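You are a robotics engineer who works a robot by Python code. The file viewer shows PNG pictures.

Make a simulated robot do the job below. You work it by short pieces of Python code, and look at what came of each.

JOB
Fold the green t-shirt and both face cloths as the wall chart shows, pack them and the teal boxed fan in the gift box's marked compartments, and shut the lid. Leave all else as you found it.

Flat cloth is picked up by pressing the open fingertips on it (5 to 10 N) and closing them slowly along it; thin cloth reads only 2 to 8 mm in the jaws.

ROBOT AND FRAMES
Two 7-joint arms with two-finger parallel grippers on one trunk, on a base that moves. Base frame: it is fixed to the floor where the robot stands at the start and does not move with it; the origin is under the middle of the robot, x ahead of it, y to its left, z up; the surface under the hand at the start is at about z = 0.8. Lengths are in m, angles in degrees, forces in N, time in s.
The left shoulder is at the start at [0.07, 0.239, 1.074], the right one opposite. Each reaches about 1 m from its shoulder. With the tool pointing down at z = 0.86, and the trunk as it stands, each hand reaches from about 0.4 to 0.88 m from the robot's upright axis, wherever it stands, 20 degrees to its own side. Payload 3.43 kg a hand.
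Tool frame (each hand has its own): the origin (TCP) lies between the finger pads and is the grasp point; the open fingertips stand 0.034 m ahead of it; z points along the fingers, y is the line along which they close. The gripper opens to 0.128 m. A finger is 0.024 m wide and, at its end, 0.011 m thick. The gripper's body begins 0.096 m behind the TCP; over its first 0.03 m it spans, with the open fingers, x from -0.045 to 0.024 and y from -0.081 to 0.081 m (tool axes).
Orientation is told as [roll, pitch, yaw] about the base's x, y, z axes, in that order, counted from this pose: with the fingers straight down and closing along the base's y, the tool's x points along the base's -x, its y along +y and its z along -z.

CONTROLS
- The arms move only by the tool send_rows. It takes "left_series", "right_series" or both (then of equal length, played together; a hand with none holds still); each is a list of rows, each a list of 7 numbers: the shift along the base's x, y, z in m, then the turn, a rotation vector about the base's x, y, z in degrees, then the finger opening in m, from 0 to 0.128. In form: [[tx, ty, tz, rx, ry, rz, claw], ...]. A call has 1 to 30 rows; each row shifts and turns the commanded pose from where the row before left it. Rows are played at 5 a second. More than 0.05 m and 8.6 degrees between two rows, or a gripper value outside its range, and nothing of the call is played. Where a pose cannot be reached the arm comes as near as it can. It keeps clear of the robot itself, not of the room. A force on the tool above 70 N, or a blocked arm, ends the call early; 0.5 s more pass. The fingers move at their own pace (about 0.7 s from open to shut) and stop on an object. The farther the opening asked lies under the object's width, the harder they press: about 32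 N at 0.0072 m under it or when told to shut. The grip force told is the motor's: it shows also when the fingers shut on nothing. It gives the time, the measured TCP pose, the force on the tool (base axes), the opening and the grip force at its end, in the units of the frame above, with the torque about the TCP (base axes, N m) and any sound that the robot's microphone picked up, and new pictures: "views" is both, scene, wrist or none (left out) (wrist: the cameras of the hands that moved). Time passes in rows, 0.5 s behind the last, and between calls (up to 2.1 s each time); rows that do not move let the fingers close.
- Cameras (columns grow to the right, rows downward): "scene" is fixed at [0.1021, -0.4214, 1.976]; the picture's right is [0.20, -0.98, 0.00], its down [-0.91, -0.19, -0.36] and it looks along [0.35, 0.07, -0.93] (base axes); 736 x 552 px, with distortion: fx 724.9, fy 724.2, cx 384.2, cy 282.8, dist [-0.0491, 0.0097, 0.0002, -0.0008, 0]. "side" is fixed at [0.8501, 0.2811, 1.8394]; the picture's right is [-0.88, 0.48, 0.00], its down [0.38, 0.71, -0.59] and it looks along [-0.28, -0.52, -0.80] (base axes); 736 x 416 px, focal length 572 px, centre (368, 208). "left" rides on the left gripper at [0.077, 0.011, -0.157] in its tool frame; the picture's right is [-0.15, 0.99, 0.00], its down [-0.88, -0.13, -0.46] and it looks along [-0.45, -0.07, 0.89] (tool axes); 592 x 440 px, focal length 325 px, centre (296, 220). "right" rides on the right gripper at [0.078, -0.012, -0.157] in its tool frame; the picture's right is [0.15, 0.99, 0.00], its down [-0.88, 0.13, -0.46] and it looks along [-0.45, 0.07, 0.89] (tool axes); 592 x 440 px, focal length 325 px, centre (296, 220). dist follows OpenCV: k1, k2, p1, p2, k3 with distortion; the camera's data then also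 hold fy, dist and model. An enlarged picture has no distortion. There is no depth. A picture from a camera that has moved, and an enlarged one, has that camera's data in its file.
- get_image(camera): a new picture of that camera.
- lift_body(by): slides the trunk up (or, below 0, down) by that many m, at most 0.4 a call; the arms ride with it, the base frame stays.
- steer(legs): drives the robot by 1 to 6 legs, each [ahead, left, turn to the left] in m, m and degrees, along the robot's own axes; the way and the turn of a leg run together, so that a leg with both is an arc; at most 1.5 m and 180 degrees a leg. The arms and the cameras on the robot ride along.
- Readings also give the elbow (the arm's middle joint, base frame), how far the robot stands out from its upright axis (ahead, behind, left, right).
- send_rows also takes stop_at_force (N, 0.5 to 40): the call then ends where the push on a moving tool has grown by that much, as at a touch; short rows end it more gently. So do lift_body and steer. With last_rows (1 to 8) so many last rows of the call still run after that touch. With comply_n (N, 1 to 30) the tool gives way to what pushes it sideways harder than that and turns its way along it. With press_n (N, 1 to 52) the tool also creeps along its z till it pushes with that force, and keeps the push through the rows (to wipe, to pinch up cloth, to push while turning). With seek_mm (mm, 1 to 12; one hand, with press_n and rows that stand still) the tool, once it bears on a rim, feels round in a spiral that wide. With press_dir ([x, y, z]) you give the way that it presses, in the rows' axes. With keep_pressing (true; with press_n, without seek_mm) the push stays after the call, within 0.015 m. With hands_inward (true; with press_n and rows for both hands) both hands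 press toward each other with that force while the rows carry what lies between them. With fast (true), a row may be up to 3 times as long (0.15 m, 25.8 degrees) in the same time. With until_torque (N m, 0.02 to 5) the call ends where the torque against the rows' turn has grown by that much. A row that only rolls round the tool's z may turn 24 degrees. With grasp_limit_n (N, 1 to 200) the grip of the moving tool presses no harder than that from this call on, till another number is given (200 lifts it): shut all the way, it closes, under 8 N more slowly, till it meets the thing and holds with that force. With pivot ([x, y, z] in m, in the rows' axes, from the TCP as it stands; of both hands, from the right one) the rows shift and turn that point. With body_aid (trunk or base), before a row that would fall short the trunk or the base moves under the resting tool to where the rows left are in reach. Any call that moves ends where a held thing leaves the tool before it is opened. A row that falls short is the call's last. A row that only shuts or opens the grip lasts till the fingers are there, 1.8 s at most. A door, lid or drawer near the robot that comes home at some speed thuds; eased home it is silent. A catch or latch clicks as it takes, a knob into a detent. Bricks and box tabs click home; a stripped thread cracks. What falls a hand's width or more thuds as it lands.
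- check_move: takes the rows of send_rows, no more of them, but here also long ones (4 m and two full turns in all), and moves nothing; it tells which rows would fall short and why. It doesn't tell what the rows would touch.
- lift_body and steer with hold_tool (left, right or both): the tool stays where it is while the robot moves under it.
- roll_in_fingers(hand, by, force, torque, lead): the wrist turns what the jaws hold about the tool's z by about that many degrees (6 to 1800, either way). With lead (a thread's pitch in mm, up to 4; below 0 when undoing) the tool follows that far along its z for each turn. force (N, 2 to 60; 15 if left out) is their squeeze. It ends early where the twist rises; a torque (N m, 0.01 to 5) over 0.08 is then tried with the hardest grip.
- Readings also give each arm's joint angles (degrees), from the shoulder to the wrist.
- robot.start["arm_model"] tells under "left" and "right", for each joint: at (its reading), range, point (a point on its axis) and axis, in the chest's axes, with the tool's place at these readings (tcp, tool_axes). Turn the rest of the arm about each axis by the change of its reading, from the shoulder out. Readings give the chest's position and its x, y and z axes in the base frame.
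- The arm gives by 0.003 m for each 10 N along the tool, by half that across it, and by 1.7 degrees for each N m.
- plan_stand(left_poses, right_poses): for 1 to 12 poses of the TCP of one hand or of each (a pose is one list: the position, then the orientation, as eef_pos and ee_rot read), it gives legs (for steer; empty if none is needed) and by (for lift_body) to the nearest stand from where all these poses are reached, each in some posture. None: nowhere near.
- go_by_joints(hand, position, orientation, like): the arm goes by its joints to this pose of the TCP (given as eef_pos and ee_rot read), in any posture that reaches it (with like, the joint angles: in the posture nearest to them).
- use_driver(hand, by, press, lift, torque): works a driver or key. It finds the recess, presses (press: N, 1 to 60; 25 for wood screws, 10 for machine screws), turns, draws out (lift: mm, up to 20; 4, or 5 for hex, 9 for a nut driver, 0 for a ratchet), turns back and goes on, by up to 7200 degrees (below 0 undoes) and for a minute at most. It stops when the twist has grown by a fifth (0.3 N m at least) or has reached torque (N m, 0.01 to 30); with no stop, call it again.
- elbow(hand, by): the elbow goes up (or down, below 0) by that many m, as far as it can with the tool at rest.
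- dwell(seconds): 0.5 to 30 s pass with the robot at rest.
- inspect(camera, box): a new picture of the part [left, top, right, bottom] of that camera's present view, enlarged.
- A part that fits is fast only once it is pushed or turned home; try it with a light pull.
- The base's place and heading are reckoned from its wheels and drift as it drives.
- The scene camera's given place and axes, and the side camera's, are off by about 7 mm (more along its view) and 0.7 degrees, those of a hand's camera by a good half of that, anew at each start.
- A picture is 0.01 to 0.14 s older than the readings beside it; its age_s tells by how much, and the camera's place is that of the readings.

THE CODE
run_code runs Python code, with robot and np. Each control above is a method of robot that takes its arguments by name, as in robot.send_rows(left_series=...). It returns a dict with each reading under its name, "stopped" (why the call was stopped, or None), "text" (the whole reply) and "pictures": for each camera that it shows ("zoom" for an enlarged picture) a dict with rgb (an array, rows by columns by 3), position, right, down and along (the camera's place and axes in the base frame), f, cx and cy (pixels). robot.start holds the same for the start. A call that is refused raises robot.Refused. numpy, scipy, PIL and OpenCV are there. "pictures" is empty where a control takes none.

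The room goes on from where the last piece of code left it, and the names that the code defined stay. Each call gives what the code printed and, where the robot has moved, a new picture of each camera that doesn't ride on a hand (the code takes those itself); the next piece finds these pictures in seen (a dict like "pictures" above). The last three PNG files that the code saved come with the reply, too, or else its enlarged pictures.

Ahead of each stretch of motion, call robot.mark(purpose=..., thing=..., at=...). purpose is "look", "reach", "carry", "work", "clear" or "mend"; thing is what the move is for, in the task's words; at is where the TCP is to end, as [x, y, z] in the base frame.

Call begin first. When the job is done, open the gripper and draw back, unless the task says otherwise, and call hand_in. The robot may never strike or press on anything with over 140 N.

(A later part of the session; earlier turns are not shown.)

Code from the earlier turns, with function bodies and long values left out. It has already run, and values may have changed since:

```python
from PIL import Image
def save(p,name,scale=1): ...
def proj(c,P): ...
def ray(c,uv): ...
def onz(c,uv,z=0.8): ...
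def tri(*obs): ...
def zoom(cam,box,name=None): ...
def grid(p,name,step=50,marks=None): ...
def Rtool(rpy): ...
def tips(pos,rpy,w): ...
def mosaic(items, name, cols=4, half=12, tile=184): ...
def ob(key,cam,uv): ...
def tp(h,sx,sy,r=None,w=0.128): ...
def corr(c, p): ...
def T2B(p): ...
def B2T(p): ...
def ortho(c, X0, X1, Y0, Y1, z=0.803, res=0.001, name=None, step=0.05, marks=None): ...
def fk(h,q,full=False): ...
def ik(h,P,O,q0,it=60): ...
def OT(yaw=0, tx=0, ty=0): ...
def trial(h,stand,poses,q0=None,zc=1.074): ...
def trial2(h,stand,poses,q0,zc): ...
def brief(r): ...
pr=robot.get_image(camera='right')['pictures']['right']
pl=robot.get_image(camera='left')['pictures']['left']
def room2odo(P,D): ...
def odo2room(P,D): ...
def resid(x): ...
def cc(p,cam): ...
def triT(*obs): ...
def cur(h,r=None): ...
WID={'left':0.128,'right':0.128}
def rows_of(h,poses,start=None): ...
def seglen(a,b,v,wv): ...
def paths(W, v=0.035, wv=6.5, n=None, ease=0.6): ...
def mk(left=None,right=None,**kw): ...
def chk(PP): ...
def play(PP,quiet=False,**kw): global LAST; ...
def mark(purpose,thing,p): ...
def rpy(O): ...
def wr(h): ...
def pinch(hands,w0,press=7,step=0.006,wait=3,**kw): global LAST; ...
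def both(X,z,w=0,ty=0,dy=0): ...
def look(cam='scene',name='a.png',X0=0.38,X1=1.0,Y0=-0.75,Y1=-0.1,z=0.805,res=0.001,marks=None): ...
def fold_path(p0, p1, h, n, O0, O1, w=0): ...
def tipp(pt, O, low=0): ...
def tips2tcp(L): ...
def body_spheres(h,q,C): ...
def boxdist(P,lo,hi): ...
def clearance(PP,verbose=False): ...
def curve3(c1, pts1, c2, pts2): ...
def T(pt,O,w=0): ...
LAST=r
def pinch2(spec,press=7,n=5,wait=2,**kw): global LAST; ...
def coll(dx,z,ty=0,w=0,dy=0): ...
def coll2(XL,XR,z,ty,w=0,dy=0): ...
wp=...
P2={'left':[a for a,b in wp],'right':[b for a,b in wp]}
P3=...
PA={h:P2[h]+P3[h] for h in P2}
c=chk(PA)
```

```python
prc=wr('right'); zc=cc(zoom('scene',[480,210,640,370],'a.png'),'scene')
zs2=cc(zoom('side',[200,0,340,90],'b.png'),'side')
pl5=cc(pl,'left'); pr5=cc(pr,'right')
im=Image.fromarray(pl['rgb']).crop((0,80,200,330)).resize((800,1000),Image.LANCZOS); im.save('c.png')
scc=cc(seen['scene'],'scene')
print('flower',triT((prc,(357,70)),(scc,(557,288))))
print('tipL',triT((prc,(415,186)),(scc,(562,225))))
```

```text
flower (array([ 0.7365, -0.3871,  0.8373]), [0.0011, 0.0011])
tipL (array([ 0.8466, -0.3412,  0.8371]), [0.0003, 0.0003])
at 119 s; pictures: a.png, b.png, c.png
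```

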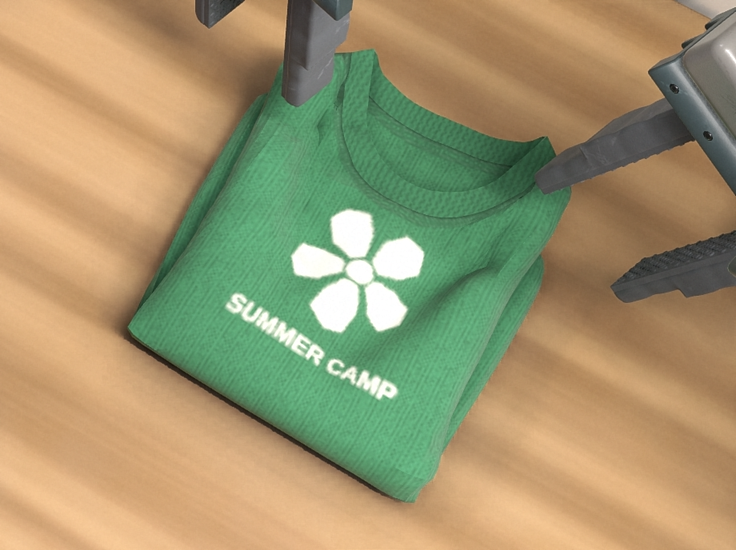

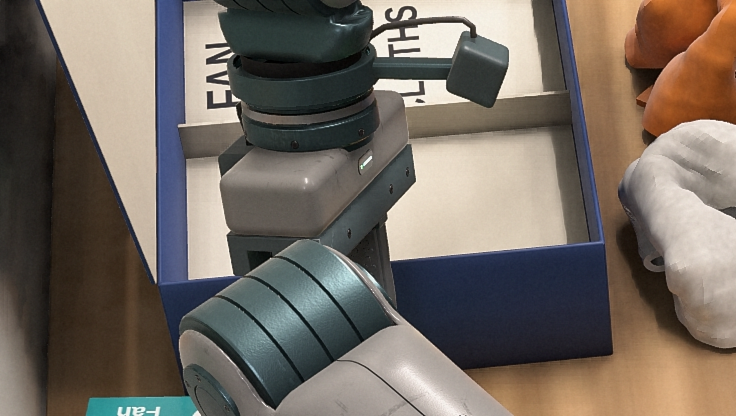

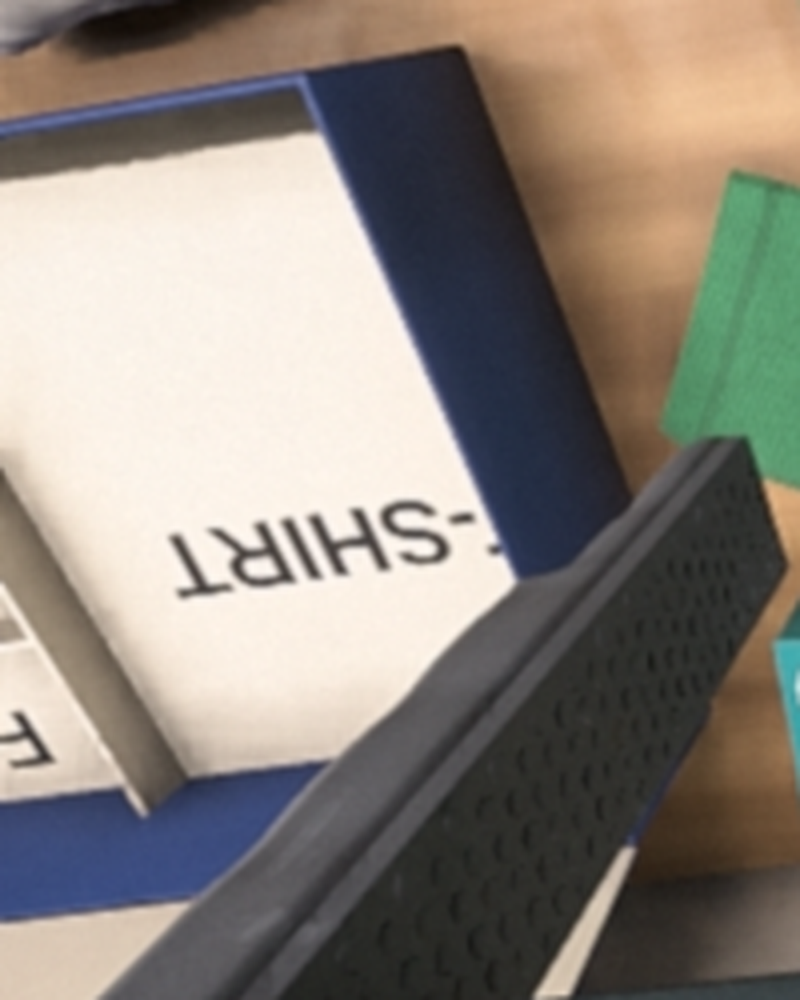

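```python
print('div far bottom',triT((pl5,(188/4,80+781/4)),(zs2,(187,157))))
print('div far top',triT((pl5,(147/4,80+814/4)),(zs2,(179,126))))
for n,uv,z in [('div near bottom',(571,123),0.804),('div near top',(568,92),0.83),('top NL',(604,241),0.884),('top FL',(160,286),0.884),('bottom NL',(612,354),0.80),('floor front edge',(588,243),0.804),('floor back edge',(189,278),0.804)]:
    print(n,B2T(onz(zs2,uv,z)))
print('right top near',B2T(onz(pr5,(179,255),0.884)))
Ol=OT(0,-13); Orr=OT(0,13)
PA=mk(left=[T([0.752,-0.3145,0.86],Ol,0.040),T([0.75,-0.3155,0.808],Ol,0.040)],right=[T([0.752,-0.4535,0.86],Orr,0.040),T([0.75,-0.4525,0.808],Orr,0.040)],v=0.02)
PB=paths({'left':[PA['left'][-1],T([0.75,-0.325,0.808],Ol,0.016),T([0.76,-0.325,0.94],Ol,0.016)],'right':[PA['right'][-1],T([0.75,-0.443,0.808],Orr,0.016),T([0.76,-0.443,0.94],Orr,0.016)]})
clearance({h:PA[h]+PB[h] for h in PA}); chk({h:PA[h]+PB[h] for h in PA})
for st_ in [(0.115,-0.58),(0.115,-0.62),(0.125,-0.66)]:
    print(st_)
    trial2('left',st_,[((.765,-.70,.84),Ol),((.6,-.72,.84),OT(0)),((.55,-.33,.84),OT(-90)),((.8,-.33,.84),OT(-90))],LAST['left_joint angles'],1.204)
    trial2('right',st_,[((.765,-.83,.84),Orr),((.55,-.9,.84),OT(0)),((.55,-.55,.84),OT(-90)),((.8,-.55,.84),OT(-90)),((.9,-.58,.84),OT(0)),((.86,-.95,.84),OT(-90)),((.55,-.40,.84),OT(-90))],LAST['right_joint angles'],1.204)
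```

```text
div far bottom (array([ 0.8946, -0.8614,  0.8103]), [0.0, 0.0])
div far top (array([ 0.8954, -0.8644,  0.8304]), [0.0005, 0.0005])
div near bottom [ 0.6544 -0.8699  0.804 ]
div near top [ 0.6547 -0.8656  0.83  ]
top NL [ 0.6496 -0.65    0.884 ]
top FL [ 0.8964 -0.6469  0.884 ]
bottom NL [ 0.6501 -0.6527  0.8   ]
floor front edge [ 0.6548 -0.7506  0.804 ]
floor back edge [ 0.8952 -0.7526  0.804 ]
right top near [ 0.649 -1.04   0.884]
{'arms': (0.008, 7)} end q [ 83.  32. -79.  93.  91. -86.  61.] [  83.   21.  -79.   89.  -92.   86. -113.]
13 rows: every row is in reach
(0.115, -0.58)
l [ 0.76 -0.7   0.84] err 0.000 [ 74.   2. -85.  69.  79. -76.  65.] elbow [ 0.6  -0.35  1.09]
l [ 0.6  -0.72  0.84] err 0.000 [ 75.  -1. -93.  93.  75. -89.  95.] elbow [ 0.6  -0.38  1.09]
l [ 0.55 -0.33  0.84] err 0.000 [  84.   53. -107.  131.   73.  -76.  -10.] elbow [ 0.46 -0.01  1.16]
l [ 0.8  -0.33  0.84] err 0.000 [  85.   35. -102.   81.   88.  -75.  -44.] elbow [ 0.55 -0.12  1.17]
r [ 0.76 -0.83  0.84] err 0.000 [  70.   44.  -80.   88.  -94.   77. -138.] elbow [ 0.5  -1.09  1.1 ]
r [ 0.55 -0.9   0.84] err 0.000 [  67.   64.  -86.  129. -108.   83. -115.] elbow [ 0.38 -1.19  1.13]
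r [ 0.55 -0.55  0.84] err 0.000 [  61.   13.  -80.  115. -115.  104.    7.] elbow [ 0.56 -0.88  1.01]
r [ 0.8  -0.55  0.84] err 0.000 [  71.    4.  -76.   65. -112.   92.  -32.] elbow [ 0.59 -0.82  1.07]
r [ 0.9  -0.58  0.84] err 0.000 [  78.   -9.  -81.   21. -104.   83. -150.] elbow [ 0.6  -0.72  1.12]
r [ 0.86 -0.95  0.84] err 0.000 [  72.   36.  -74.   59. -105.   87.  -69.] elbow [ 0.54 -1.04  1.1 ]
r [ 0.55 -0.4   0.84] err 0.000 [  64.   -7.  -83.   95. -115.  101.    8.] elbow [ 0.57 -0.73  1.02]
(0.115, -0.62)
l [ 0.76 -0.7   0.84] err 0.000 [ 74.   8. -85.  74.  80. -76.  65.] elbow [ 0.6  -0.35  1.09]
l [ 0.6  -0.72  0.84] err 0.000 [ 75.   4. -93.  99.  75. -89.  95.] elbow [ 0.6  -0.38  1.09]
l [ 0.55 -0.33  0.84] err 0.000 [  84.   59. -106.  130.   73.  -76.  -16.] elbow [ 0.43 -0.03  1.17]
l [ 0.8  -0.33  0.84] err 0.000 [  85.   39. -102.   80.   88.  -75.  -48.] elbow [ 0.54 -0.14  1.17]
r [ 0.76 -0.83  0.84] err 0.000 [  71.   40.  -81.   89.  -95.   77. -134.] elbow [ 0.52 -1.11  1.1 ]
r [ 0.55 -0.9   0.84] err 0.000 [  68.   59.  -87.  130. -109.   85. -108.] elbow [ 0.42 -1.21  1.12]
r [ 0.55 -0.55  0.84] err 0.000 [  61.    7.  -80.  111. -115.  105.    8.] elbow [ 0.56 -0.88  1.  ]
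r [ 0.8  -0.55  0.84] err 0.000 [  71.   -1.  -76.   59. -113.   92.  -33.] elbow [ 0.59 -0.82  1.08]
r [ 0.9  -0.58  0.84] err 0.008 [  79.  -17.  -80.   10. -105.   81. -153.] elbow [ 0.58 -0.7   1.13]
r [ 0.86 -0.95  0.84] err 0.058 [  78.    9.  -52.    4. -127.   88.  -96.] elbow [ 0.61 -0.9   1.14]
r [ 0.55 -0.4   0.84] err 0.000 [  73.  -12.  -93.   88. -106.   90.   10.] elbow [ 0.58 -0.74  1.09]
(0.125, -0.66)
l [ 0.77 -0.7   0.84] err 0.000 [ 73.  13. -85.  81.  79. -77.  66.] elbow [ 0.6  -0.35  1.09]
l [ 0.6  -0.72  0.84] err 0.000 [ 74.   9. -92. 105.  74. -89.  97.] elbow [ 0.61 -0.38  1.09]
l [ 0.55 -0.33  0.84] err 0.000 [  83.   65. -106.  131.   73.  -75.  -22.] elbow [ 0.4  -0.04  1.17]
l [ 0.8  -0.33  0.84] err 0.000 [  85.   43. -102.   82.   88.  -74.  -51.] elbow [ 0.53 -0.15  1.17]
r [ 0.77 -0.83  0.84] err 0.000 [  71.   37.  -81.   91.  -97.   77. -128.] elbow [ 0.54 -1.13  1.09]
r [ 0.55 -0.9   0.84] err 0.000 [  69.   54.  -89.  132. -110.   87. -101.] elbow [ 0.46 -1.22  1.11]
r [ 0.55 -0.55  0.84] err 0.000 [  61.    2.  -81.  107. -116.  105.    9.] elbow [ 0.57 -0.88  1.  ]
r [ 0.8  -0.55  0.84] err 0.000 [  72.   -6.  -76.   55. -114.   92.  -31.] elbow [ 0.6  -0.82  1.08]
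r [ 0.9  -0.58  0.84] err 0.013 [  79.  -18.  -84.   15. -102.   81. -148.] elbow [ 0.59 -0.74  1.13]
r [ 0.86 -0.95  0.84] err 0.000 [  73.   33.  -79.   66. -104.   86.  -58.] elbow [ 0.56 -1.1   1.1 ]
r [ 0.55 -0.4   0.84] err 0.000 [  67.  -18.  -87.   82. -113.   96.    7.] elbow [ 0.56 -0.74  1.05]
at 119 s; pictures: scene, side
```

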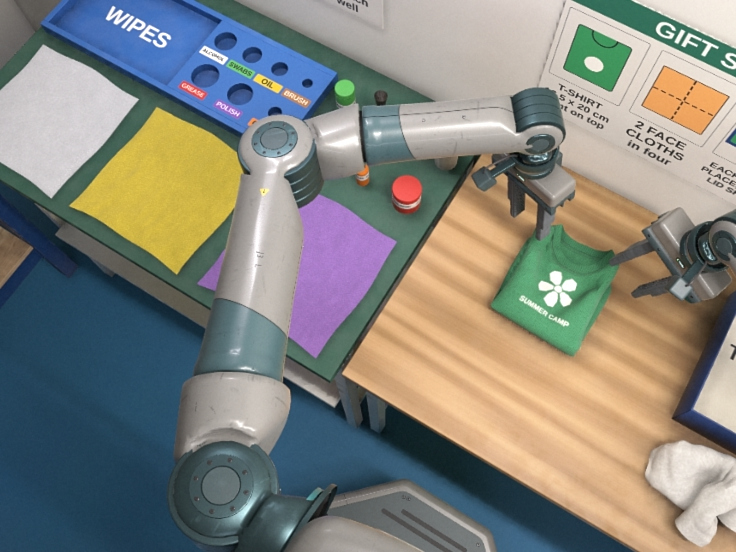

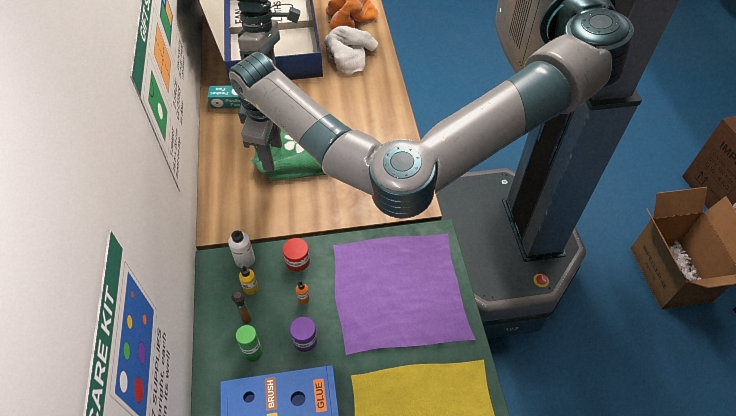

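```python
PA=mk(left=[T([0.754,-0.3165,0.858],Ol,0.044),T([0.752,-0.3175,0.811],Ol,0.044)],right=[T([0.754,-0.4515,0.858],Orr,0.044),T([0.752,-0.4505,0.811],Orr,0.044)],v=0.018)
def sides(X,dy,z,w=0,s=0): return T([X,-0.325+dy+s,z],Ol,w),T([X,-0.443+dy-s,z],Orr,w)
wp=[sides(0.752,0,0.808),sides(0.755,0,0.96),sides(0.775,-0.378,0.96),sides(0.775,-0.378,0.812)]
PB=paths({'left':[PA['left'][-1]]+[a for a,b in wp],'right':[PA['right'][-1]]+[b for a,b in wp]},v=0.04)
clearance({h:PA[h]+PB[h] for h in PA}); c=chk({h:PA[h]+PB[h] for h in PA})
mark('reach','green t-shirt',PA['left'][-1][0])
r=play(PA)
ser={}
for h,sg in(('left',-1),('right',1)):
    d=T2B([0,sg*0.0075/5,0])
    ser[h+'_series']=[[0,0,0,0,0,0,0.044]]*3+[[float(d[0]),float(d[1]),0,0,0,0,w] for w in(0.038,0.032,0.026,0.020,0.014)]+[[0,0,0,0,0,0,0.0]]
r=robot.send_rows(**ser,press_n=7); LAST=r; WID['left']=WID['right']=0; brief(r)
zoom('left',[120,20,480,290],'b.png'); zoom('right',[120,20,480,290],'c.png')
look('scene','a.png',0.55,0.95,-0.56,-0.20,res=0.0006,z=0.82)
```

```text
{'-ikerr left': (-0.003, 29), 'box left': (0.036, 29), 'box right': (0.029, 29), 'arms': (0.008, 7)} end q [ 77. -21. -90.  36.  87. -72.  56.] [  70.   53.  -77.   79.  -89.   79. -157.]
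30 rows: every row is in reach
t 120.8 stopped None
left T [ 0.7519 -0.31    0.8447] rot [-13.1, 0.0, -20.2] F [0.3, 0.4, 0.3] w 0.0458 g 0.0 q [72.9, 32.9, -83.2, 92.6, 82.4, -76.8, 57.6] elb [0.55 0.01 1.1 ]
right T [ 0.7518 -0.4578  0.8445] rot [13.2, 0.1, -19.4] F [-0.1, 0.1, 0.2] w 0.044 g 0.4 q [73.0, 22.6, -83.5, 88.7, -100.2, 77.4, -115.5] elb [ 0.58 -0.81  1.09]
left joints allow a turn about the tool's z of: [230.0, -110.0]
right joints allow a turn about the tool's z of: [310.0, -50.0]
t 123.7 stopped None
left T [ 0.7519 -0.3207  0.8414] rot [-13.3, 0.2, -20.0] F [-0.8, -0.2, 8.2] w 0.0081 g 18.0 q [72.5, 31.6, -83.2, 91.7, 82.1, -76.6, 58.0] elb [0.55 0.01 1.09]
right T [ 0.752  -0.4483  0.8408] rot [13.9, -0.2, -19.4] F [0.5, 2.5, 6.2] w 0.0099 g 31.7 q [72.6, 21.7, -83.5, 87.9, -100.6, 76.6, -115.6] elb [ 0.58 -0.8   1.08]
at 125 s; pictures: scene, side, b.png, c.png, a.png
```

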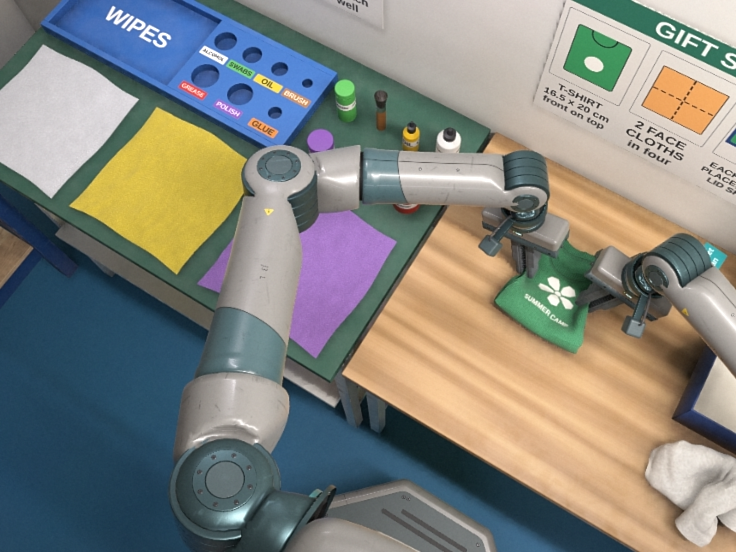

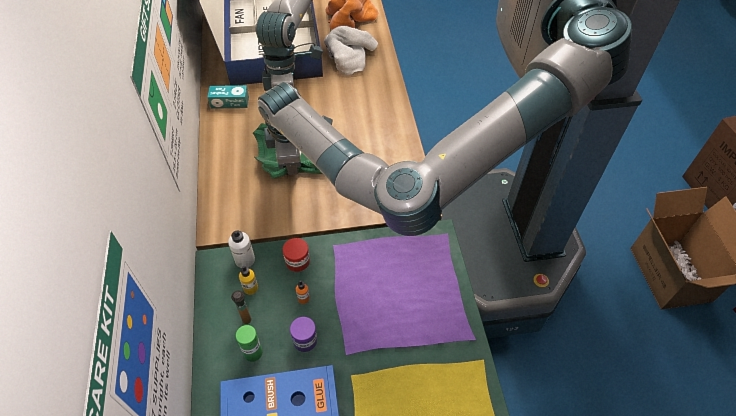

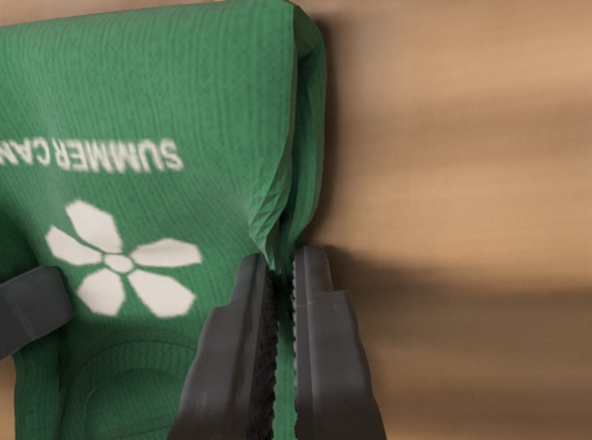

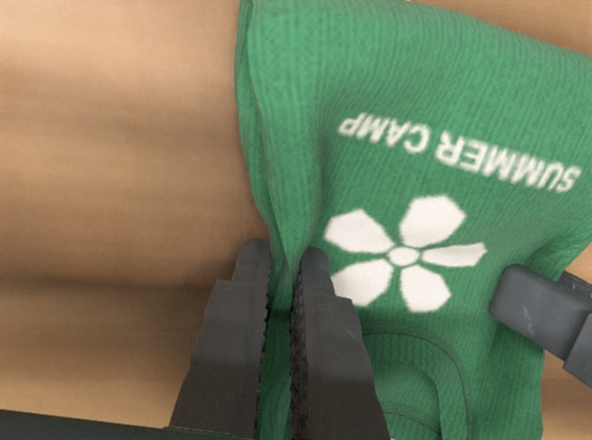

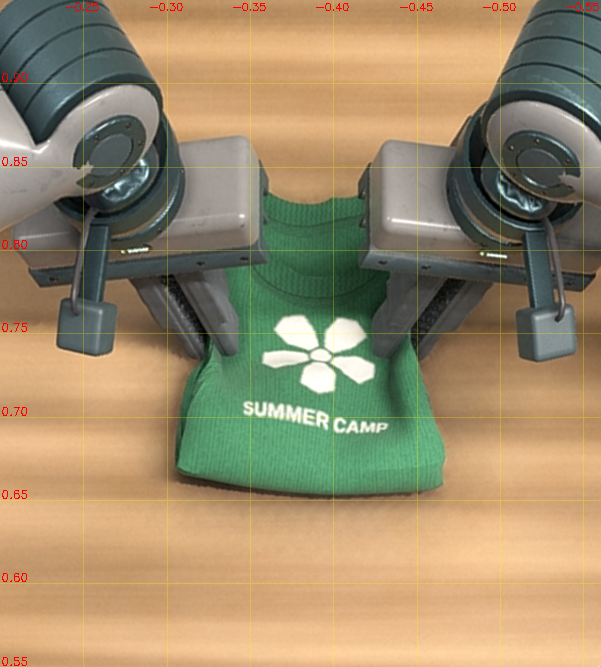

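```python
def sides(X,dy,z,w=0,s=0): return T([X,-0.3283+dy+s,z],Ol,w),T([X,-0.4403+dy-s,z],Orr,w)
wp=[sides(0.752,0,0.813),sides(0.752,0,0.824),sides(0.752,0,0.84),sides(0.753,0,0.856),sides(0.753,0,0.866)]
mark('carry','green t-shirt',sides(0.775,-0.378,0.814)[1][0])
r=play({'left':[a for a,b in wp],'right':[b for a,b in wp]})
zoom('left',[120,0,480,270],'b.png'); zs=cc(zoom('side',[220,100,380,190],'c.png'),'side')
zoom('scene',[480,210,640,370],'a.png')
```

```text
t 127.0 stopped None
left T [ 0.7527 -0.3198  0.8937] rot [-13.1, 0.0, -20.1] F [-0.7, -2.3, -1.1] w 0.0075 g 16.2 q [76.2, 32.3, -80.9, 94.3, 84.8, -81.0, 59.9] elb [0.55 0.01 1.12]
right T [ 0.753  -0.4478  0.8946] rot [12.6, 0.2, -19.9] F [1.4, 2.9, -0.7] w 0.0095 g 30.5 q [77.0, 21.6, -81.9, 89.8, -97.3, 81.4, -112.9] elb [ 0.59 -0.8   1.12]
left joints allow a turn about the tool's z of: [230.0, -110.0]
right joints allow a turn about the tool's z of: [300.0, -50.0]
at 128 s; pictures: scene, side, b.png, c.png, a.png
```

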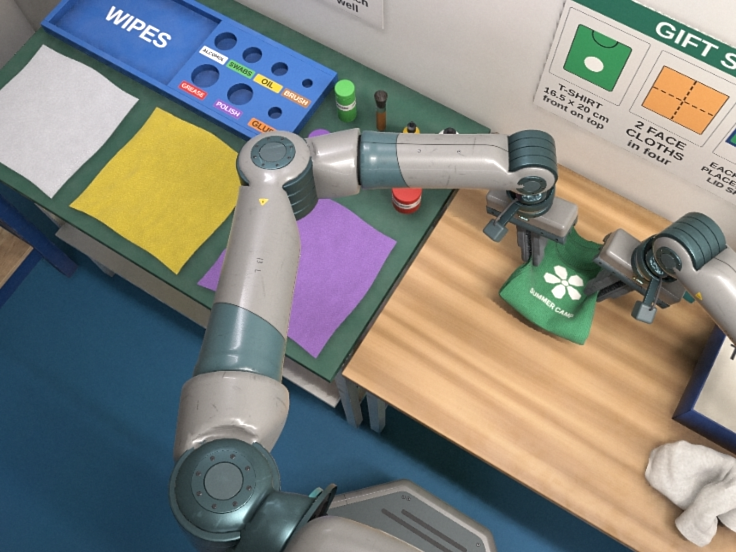

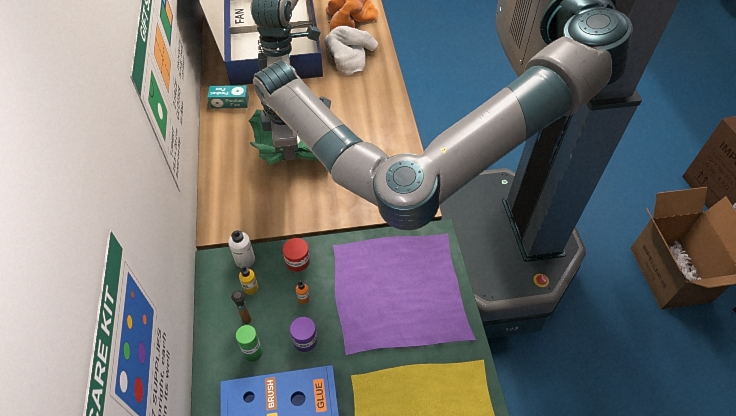

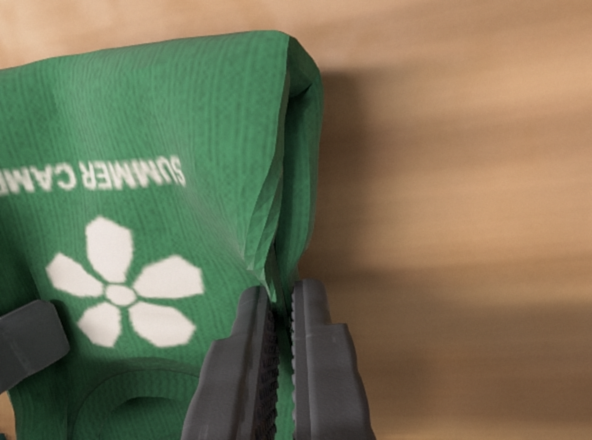

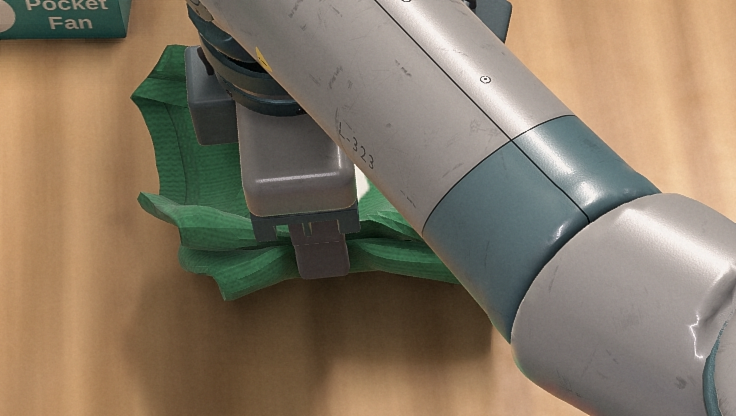

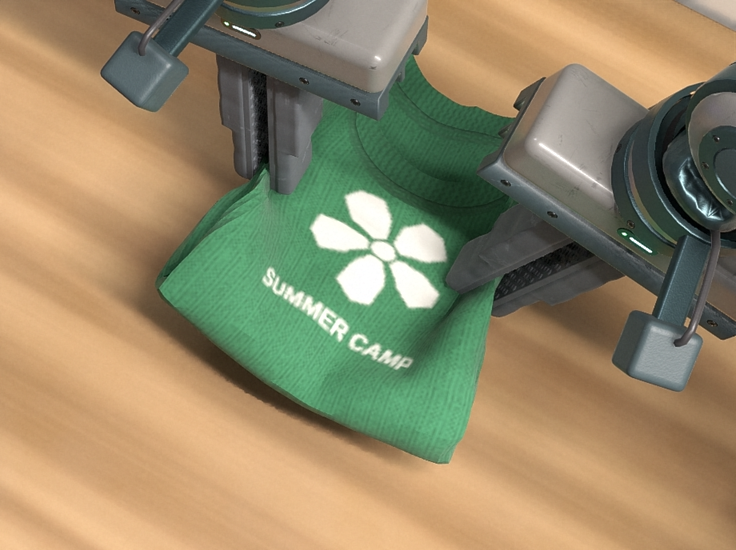

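```python
def sides(X,dy,z,w=0,s=0): return T([X,-0.3288+dy+s,z],Ol,w),T([X,-0.4398+dy-s,z],Orr,w)
wp=[sides(0.755,-0.02,0.915),sides(0.76,-0.12,0.957),sides(0.772,-0.33,0.96),sides(0.775,-0.375,0.945)]
PA=mk(left=[a for a,b in wp],right=[b for a,b in wp],v=0.024)
clearance(PA); c=chk(PA)
if 'every row' in c['text']:
    r=play(PA)
    save(wr('left'),'b.png'); save(wr('right'),'c.png'); zs=cc(zoom('side',[200,0,360,100],'a.png'),'side')
```

```text
{'arms': (0.001, 5)} end q [ 87. -20. -81.  41.  87. -83.  60.] [  81.   54.  -75.   83.  -85.   91. -152.]
19 rows: every row is in reach
t 134.5 stopped None
left T [ 0.7754 -0.6967  0.9794] rot [-12.9, -0.2, -19.7] F [-0.5, -1.8, -1.1] w 0.0075 g 15.9 q [86.9, -19.0, -80.5, 43.4, 86.0, -83.3, 61.6] elb [ 0.58 -0.36  1.19]
right T [ 0.7748 -0.8234  0.9788] rot [12.8, 0.1, -19.8] F [1.2, 2.4, 0.2] w 0.0095 g 30.8 q [80.3, 54.6, -73.1, 83.9, -85.6, 92.0, -150.8] elb [ 0.46 -1.    1.17]
left joints allow a turn about the tool's z of: [230.0, -110.0]
right joints allow a turn about the tool's z of: [320.0, -20.0]
at 135 s; pictures: scene, side, b.png, c.png, a.png
```

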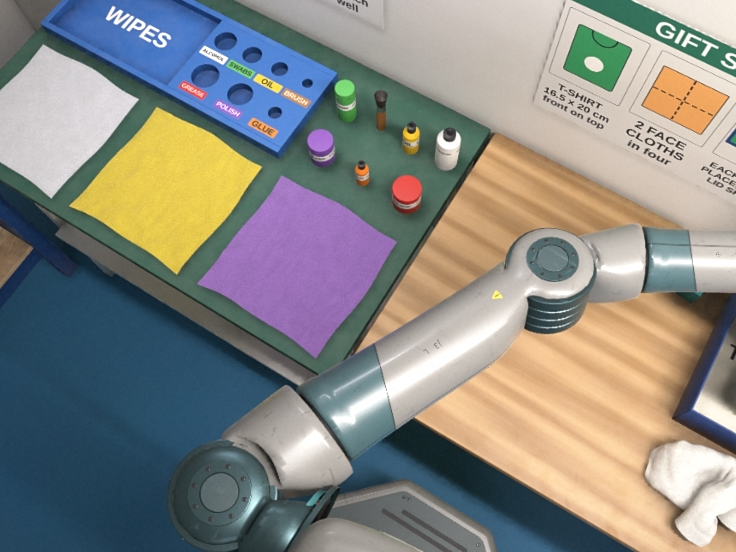

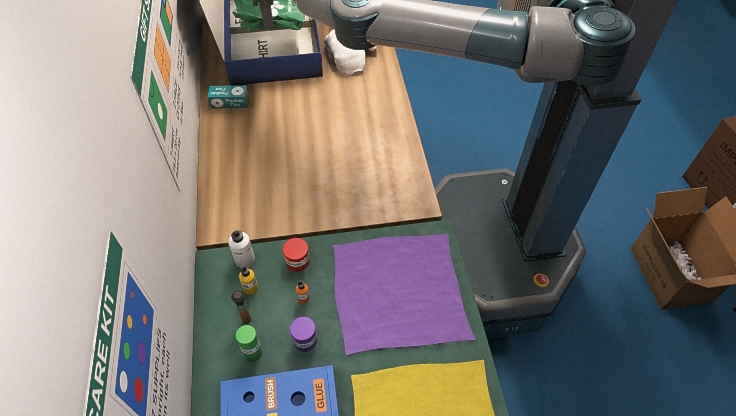

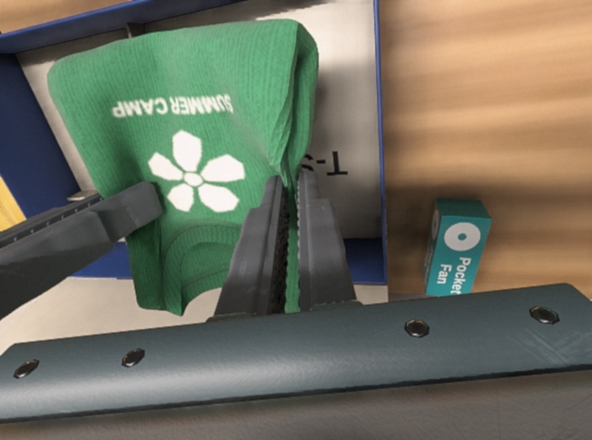

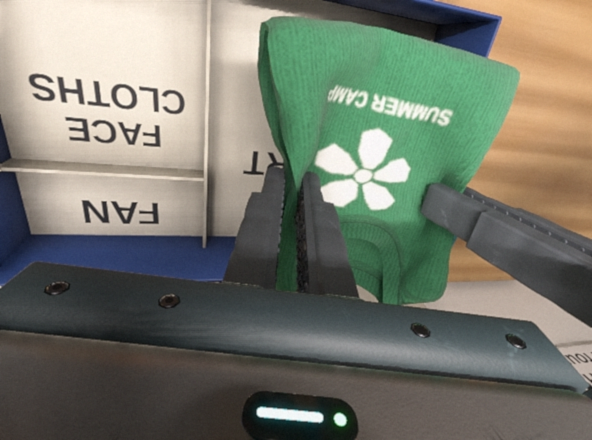

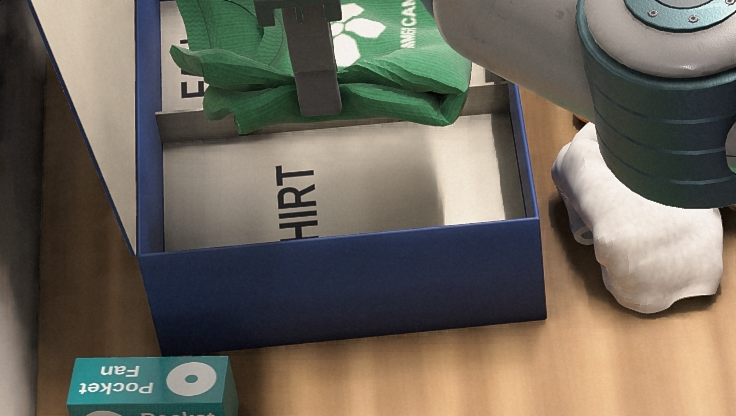

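```python
prBox=wr('right'); plBox=wr('left')
for n,uv,z in [('div',(207,150),0.83),('div',(204,246),0.83),('div2 top',(200,178),0.83),('div2 top',(2,170),0.83),('back floor',(100,235),0.804),('back floor R',(30,233),0.804),('right floor',(15,180),0.804)]:
    print(n,B2T(onz(prBox,uv,z)))
print('left wall',B2T(onz(plBox,(384,200),0.884)))
wp=[sides(0.776,-0.376,0.88),sides(0.777,-0.376,0.8135)]
PA=mk(left=[a for a,b in wp],right=[b for a,b in wp],v=0.018)
clearance(PA); c=chk(PA)
if 'every row' in c['text']:
    r=play(PA)
    save(wr('left'),'b.png'); save(wr('right'),'c.png')
```

```text
div [ 0.7887 -0.8689  0.83  ]
div [ 0.8929 -0.8693  0.83  ]
div2 top [ 0.8164 -0.8746  0.83  ]
div2 top [ 0.8197 -1.0313  0.83  ]
back floor [ 0.8967 -0.9744  0.804 ]
back floor R [ 0.8955 -1.0362  0.804 ]
right floor [ 0.8392 -1.0374  0.804 ]
left wall [ 0.8123 -0.6518  0.884 ]
{'-ikerr left': (-0.003, 8), 'box left': (0.037, 8), 'box right': (0.03, 8), 'arms': (0.001, 2)} end q [ 77. -21. -90.  35.  87. -72.  56.] [  69.   52.  -76.   79.  -90.   80. -156.]
9 rows: every row is in reach
t 137.0 stopped None
left T [ 0.7776 -0.6973  0.8479] rot [-13.0, -0.1, -19.7] F [-0.9, -0.1, 4.1] w 0.0077 g 16.0 q [76.8, -21.7, -85.8, 35.1, 82.7, -74.1, 55.4] elb [ 0.56 -0.38  1.12]
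right T [ 0.7772 -0.824   0.8478] rot [13.2, -0.3, -19.8] F [0.8, 1.3, 3.1] w 0.0095 g 30.9 q [70.4, 53.2, -77.0, 80.0, -89.3, 79.0, -155.5] elb [ 0.46 -0.99  1.12]
left joints allow a turn about the tool's z of: [220.0, -120.0]
right joints allow a turn about the tool's z of: [320.0, -10.0]
at 137 s; pictures: scene, side, b.png, c.png
```

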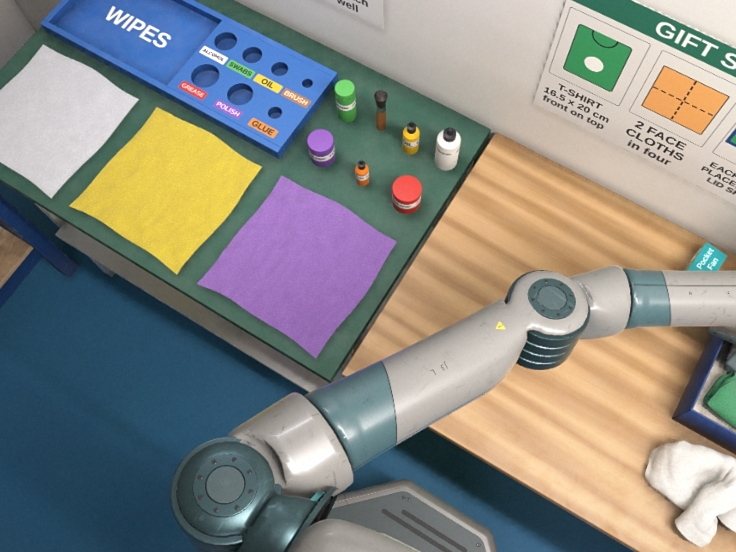

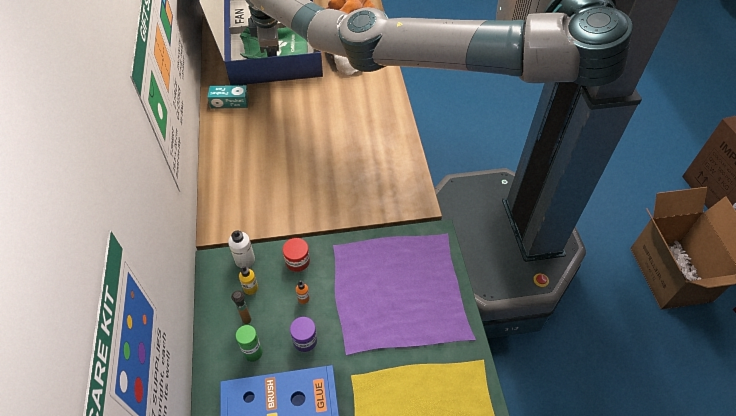

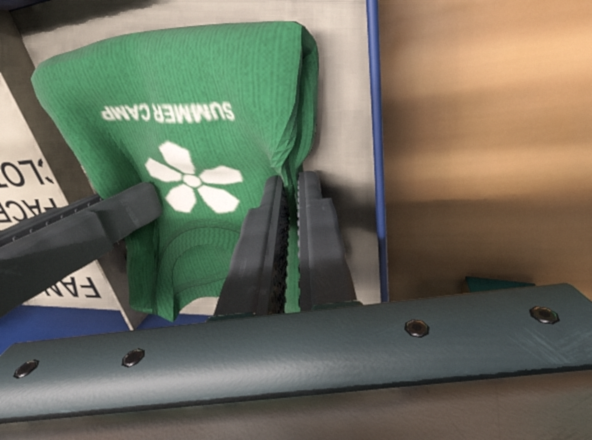

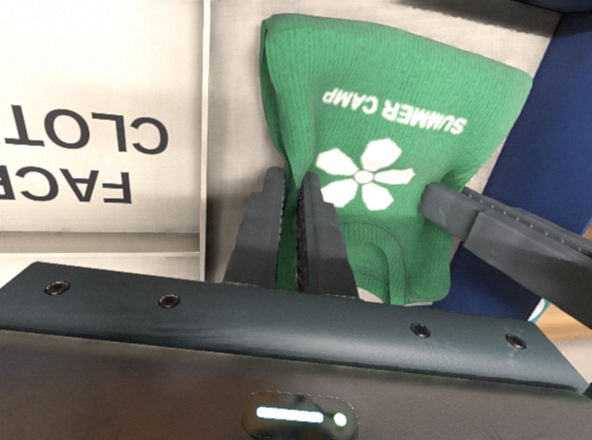

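```python
L0=np.array([0.777,-0.7048,0.8145]); R0_=np.array([0.777,-0.8160,0.8145])
seq=[((0,0.002,0.001),0.012,(0,-0.003,0.001),0.016),((0,0.004,0.002),0.016,(0,-0.007,0.002),0.024),((0,0.0045,0.004),0.020,(0,-0.010,0.005),0.032),((0,0.005,0.012),0.021,(0,-0.011,0.013),0.034),((0,0.008,0.028),0.021,(0,-0.014,0.029),0.034),((0,0.013,0.05),0.021,(0,-0.019,0.05),0.034),((0,0.018,0.072),0.021,(0,-0.024,0.072),0.034),((0,0.022,0.09),0.021,(0,-0.028,0.09),0.034)]
PA={'left':[T(L0+a,Ol,wa) for a,wa,b,wb in seq],'right':[T(R0_+b,Orr,wb) for a,wa,b,wb in seq]}
mark('clear','green t-shirt',PA['left'][-1][0])
r=play(PA)
plc=wr('left'); prc=wr('right'); save(plc,'b.png'); save(prc,'c.png'); zs=cc(zoom('side',[200,0,360,100],'a.png'),'side')
```

```text
t 140.2 stopped None
left T [ 0.7768 -0.6734  0.937 ] rot [-12.8, 0.1, -19.7] F [0.4, 0.7, -1.4] w 0.0198 g 0.1 q [83.6, -15.0, -83.2, 48.5, 85.6, -80.6, 62.5] elb [ 0.59 -0.33  1.16]
right T [ 0.7765 -0.85    0.9373] rot [12.7, -0.2, -19.9] F [0.4, 0.4, -0.3] w 0.0345 g 0.0 q [77.3, 55.9, -74.5, 81.0, -86.5, 88.1, -155.6] elb [ 0.45 -1.01  1.15]
left joints allow a turn about the tool's z of: [230.0, -110.0]
right joints allow a turn about the tool's z of: [330.0, -10.0]
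at 140 s; pictures: scene, side, b.png, c.png, a.png
```

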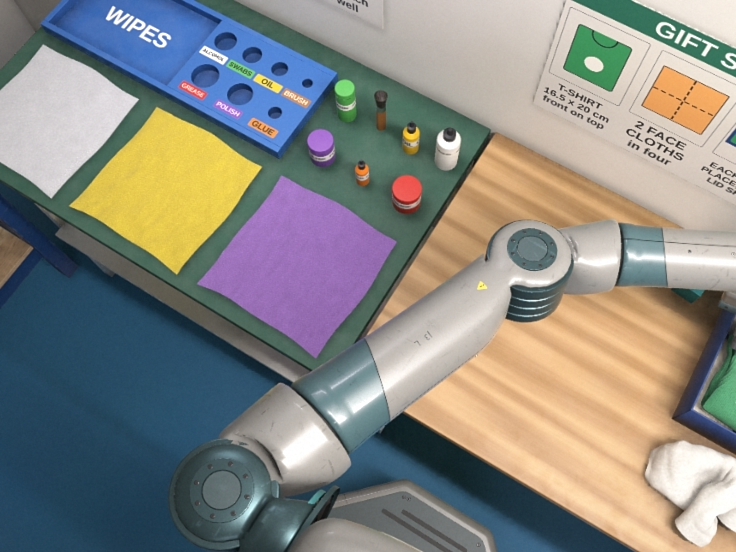

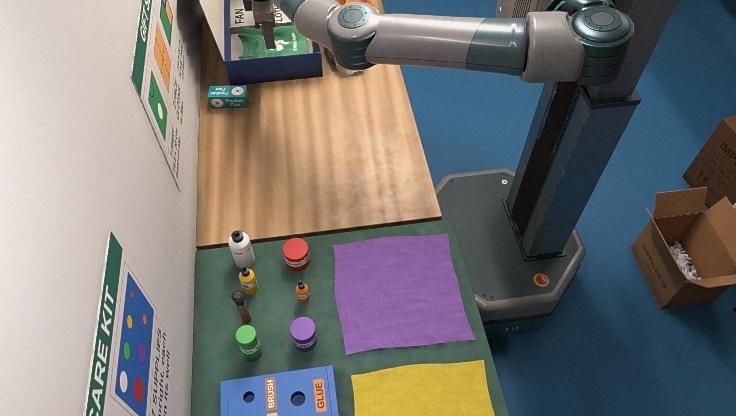

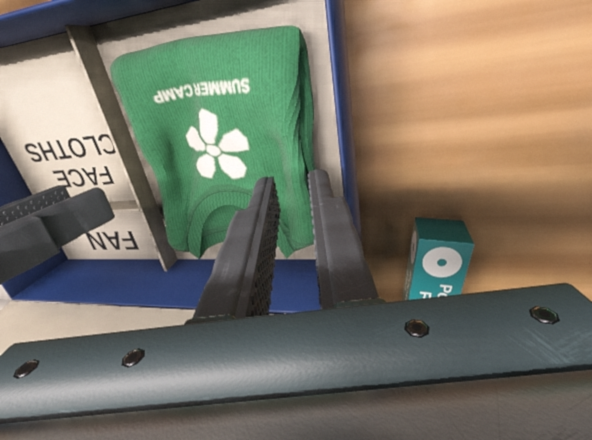

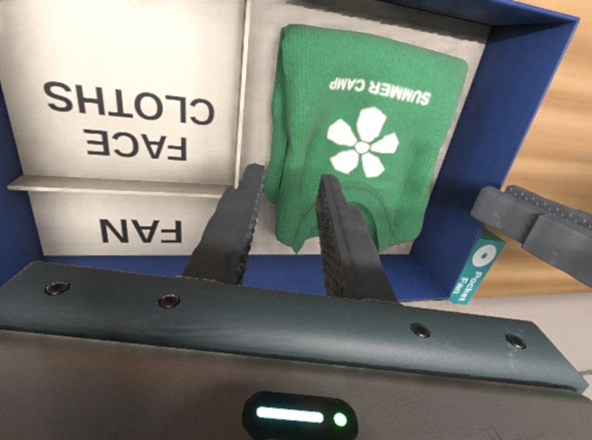

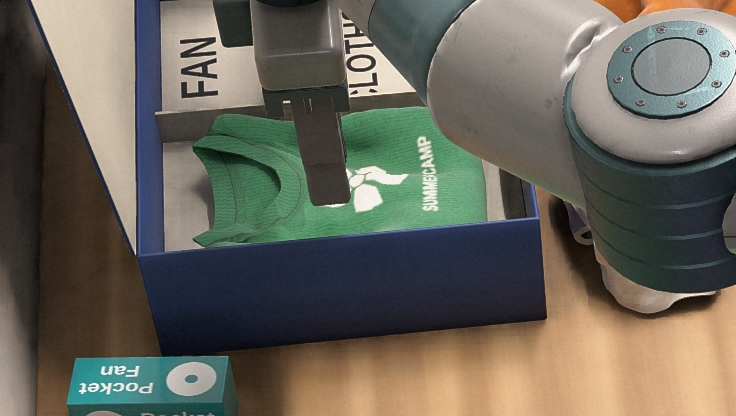

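```python
print('flower',triT((plc,(213,149)),(prc,(362,146))))
print('tipR',triT((plc,(193,258)),(prc,(297,254))))
print('tipL',triT((plc,(289,257)),(prc,(399,254))))
print('fold R',triT((plc,(113,62)),(prc,(286,27))))
print('fold L',triT((plc,(297,28)),(prc,(467,62))))
A=ortho(plc,0.62,0.93,-1.06,-0.62,z=0.825,res=0.0006,name='a.png'); B=ortho(prc,0.62,0.93,-1.06,-0.62,z=0.825,res=0.0006,name='b.png')
zoom('scene',[613,430,736,552],'c.png')
```

```text
flower (array([ 0.7626, -0.7663,  0.8345]), [0.0, 0.0])
tipR (array([ 0.8651, -0.8115,  0.848 ]), [0.0002, 0.0002])
tipL (array([ 0.8591, -0.7096,  0.8557]), [0.001, 0.001])
fold R (array([ 0.6854, -0.8423,  0.823 ]), [0.0002, 0.0002])
fold L (array([ 0.6857, -0.6837,  0.8234]), [0.0002, 0.0002])
at 140 s; pictures: a.png, b.png, c.png
```

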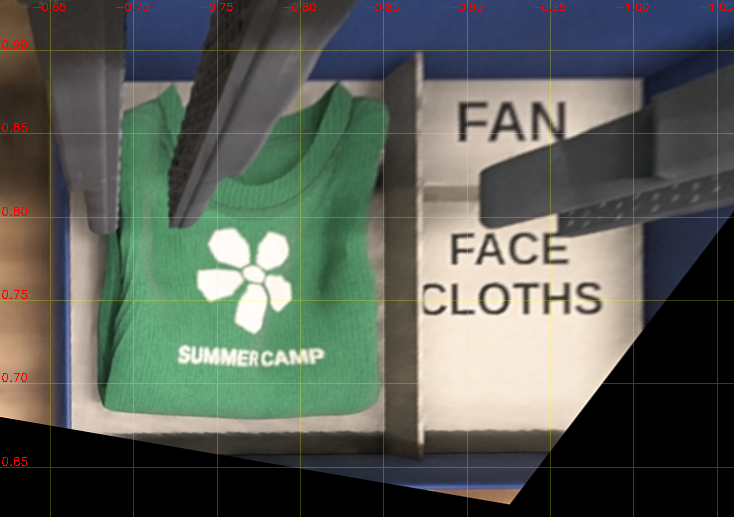

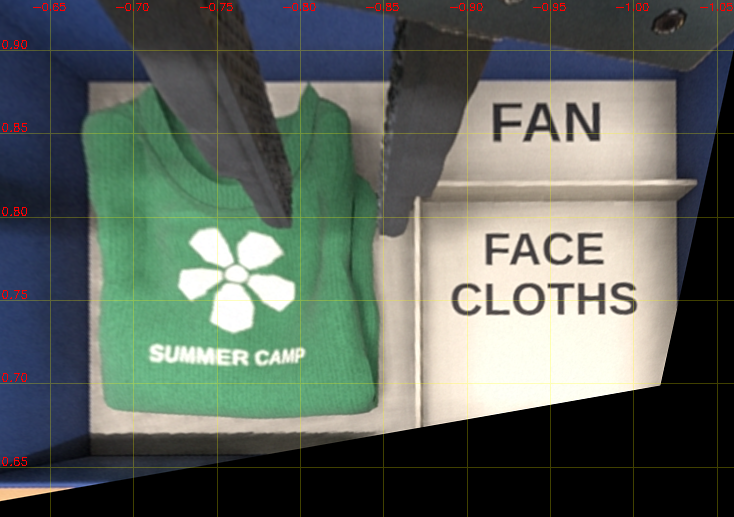

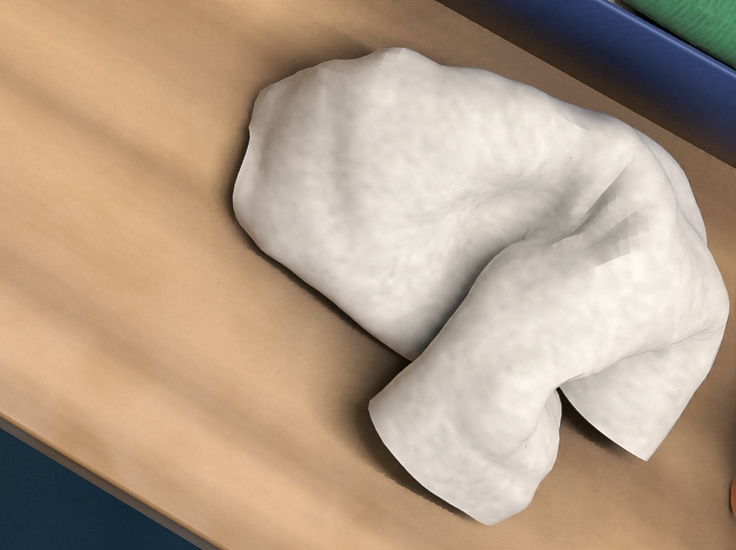

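```python
O=OT(0); OLw=OT(-60,-40)
PA=mk(left=[T([0.74,-0.60,0.93],OT(-10,-18),0.05),T([0.66,-0.54,0.94],OT(-35,-30),0.09),T([0.60,-0.54,0.93],OT(-55,-38),0.11),T([0.585,-0.55,0.92],OLw,0.12)],
      right=[T([0.785,-0.83,0.91],OT(0,10),0.06),T([0.815,-0.775,0.90],OT(0,3),0.095),T([0.831,-0.762,0.865],O,0.100),T([0.832,-0.762,0.822],O,0.106)],v=0.03)
clearance(PA); c=chk(PA)
if 'every row' in c['text']:
    mark('work','green t-shirt',PA['right'][-1][0])
    r=play(PA,quiet=True)
    r=robot.send_rows(right_series=[[0,0,0,0,0,0,0.106]]*4,press_n=12); LAST=r; brief(r)
    PA=mk(right=[T([0.826,-0.762,0.87],O,0.108),T([0.76,-0.762,0.92],O,0.118)],v=0.03)
    mark('clear','green t-shirt',PA['right'][-1][0])
    r=play(PA)
    plc=wr('left'); prc=wr('right'); save(plc,'b.png'); save(prc,'c.png'); zs=cc(zoom('side',[220,0,380,100],'a.png'),'side')
```

```text
{'box right': (0.055, 13), 'lid right': (0.033, 13)} end q [ 70.  25. -80. 121.  73. -60.  33.] [  76.   39.  -82.   72. -100.   86. -147.]
14 rows: every row is in reach
t 146.6 stopped None
left T [ 0.5841 -0.5271  0.9462] rot [-22.8, -33.8, -72.6] F [0.9, 1.4, -0.6] w 0.1199 g 0.0 q [70.4, 24.7, -79.5, 121.1, 72.9, -60.8, 33.8] elb [ 0.57 -0.04  1.07]
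right T [ 0.8326 -0.7617  0.8504] rot [0.1, 0.5, -19.9] F [0.5, -0.1, 8.6] w 0.1041 g 0.9 q [75.5, 39.1, -81.6, 72.0, -100.2, 86.0, -147.2] elb [ 0.53 -0.92  1.12]
t 148.9 stopped None
left T [ 0.5844 -0.5276  0.9461] rot [-22.7, -33.8, -72.6] F [0.8, 1.2, -0.2] w 0.1199 g 0.1 q [70.4, 24.7, -79.5, 121.2, 72.9, -60.9, 33.8] elb [ 0.57 -0.04  1.07]
right T [ 0.7597 -0.7623  0.95  ] rot [0.0, -0.1, -19.9] F [0.2, 0.1, 0.0] w 0.119 g 0.1 q [81.3, 48.9, -78.8, 93.8, -95.7, 94.8, -135.7] elb [ 0.49 -0.97  1.16]
right joints allow a turn about the tool's z of: [310.0, -30.0]
at 149 s; pictures: scene, side, b.png, c.png, a.png
```

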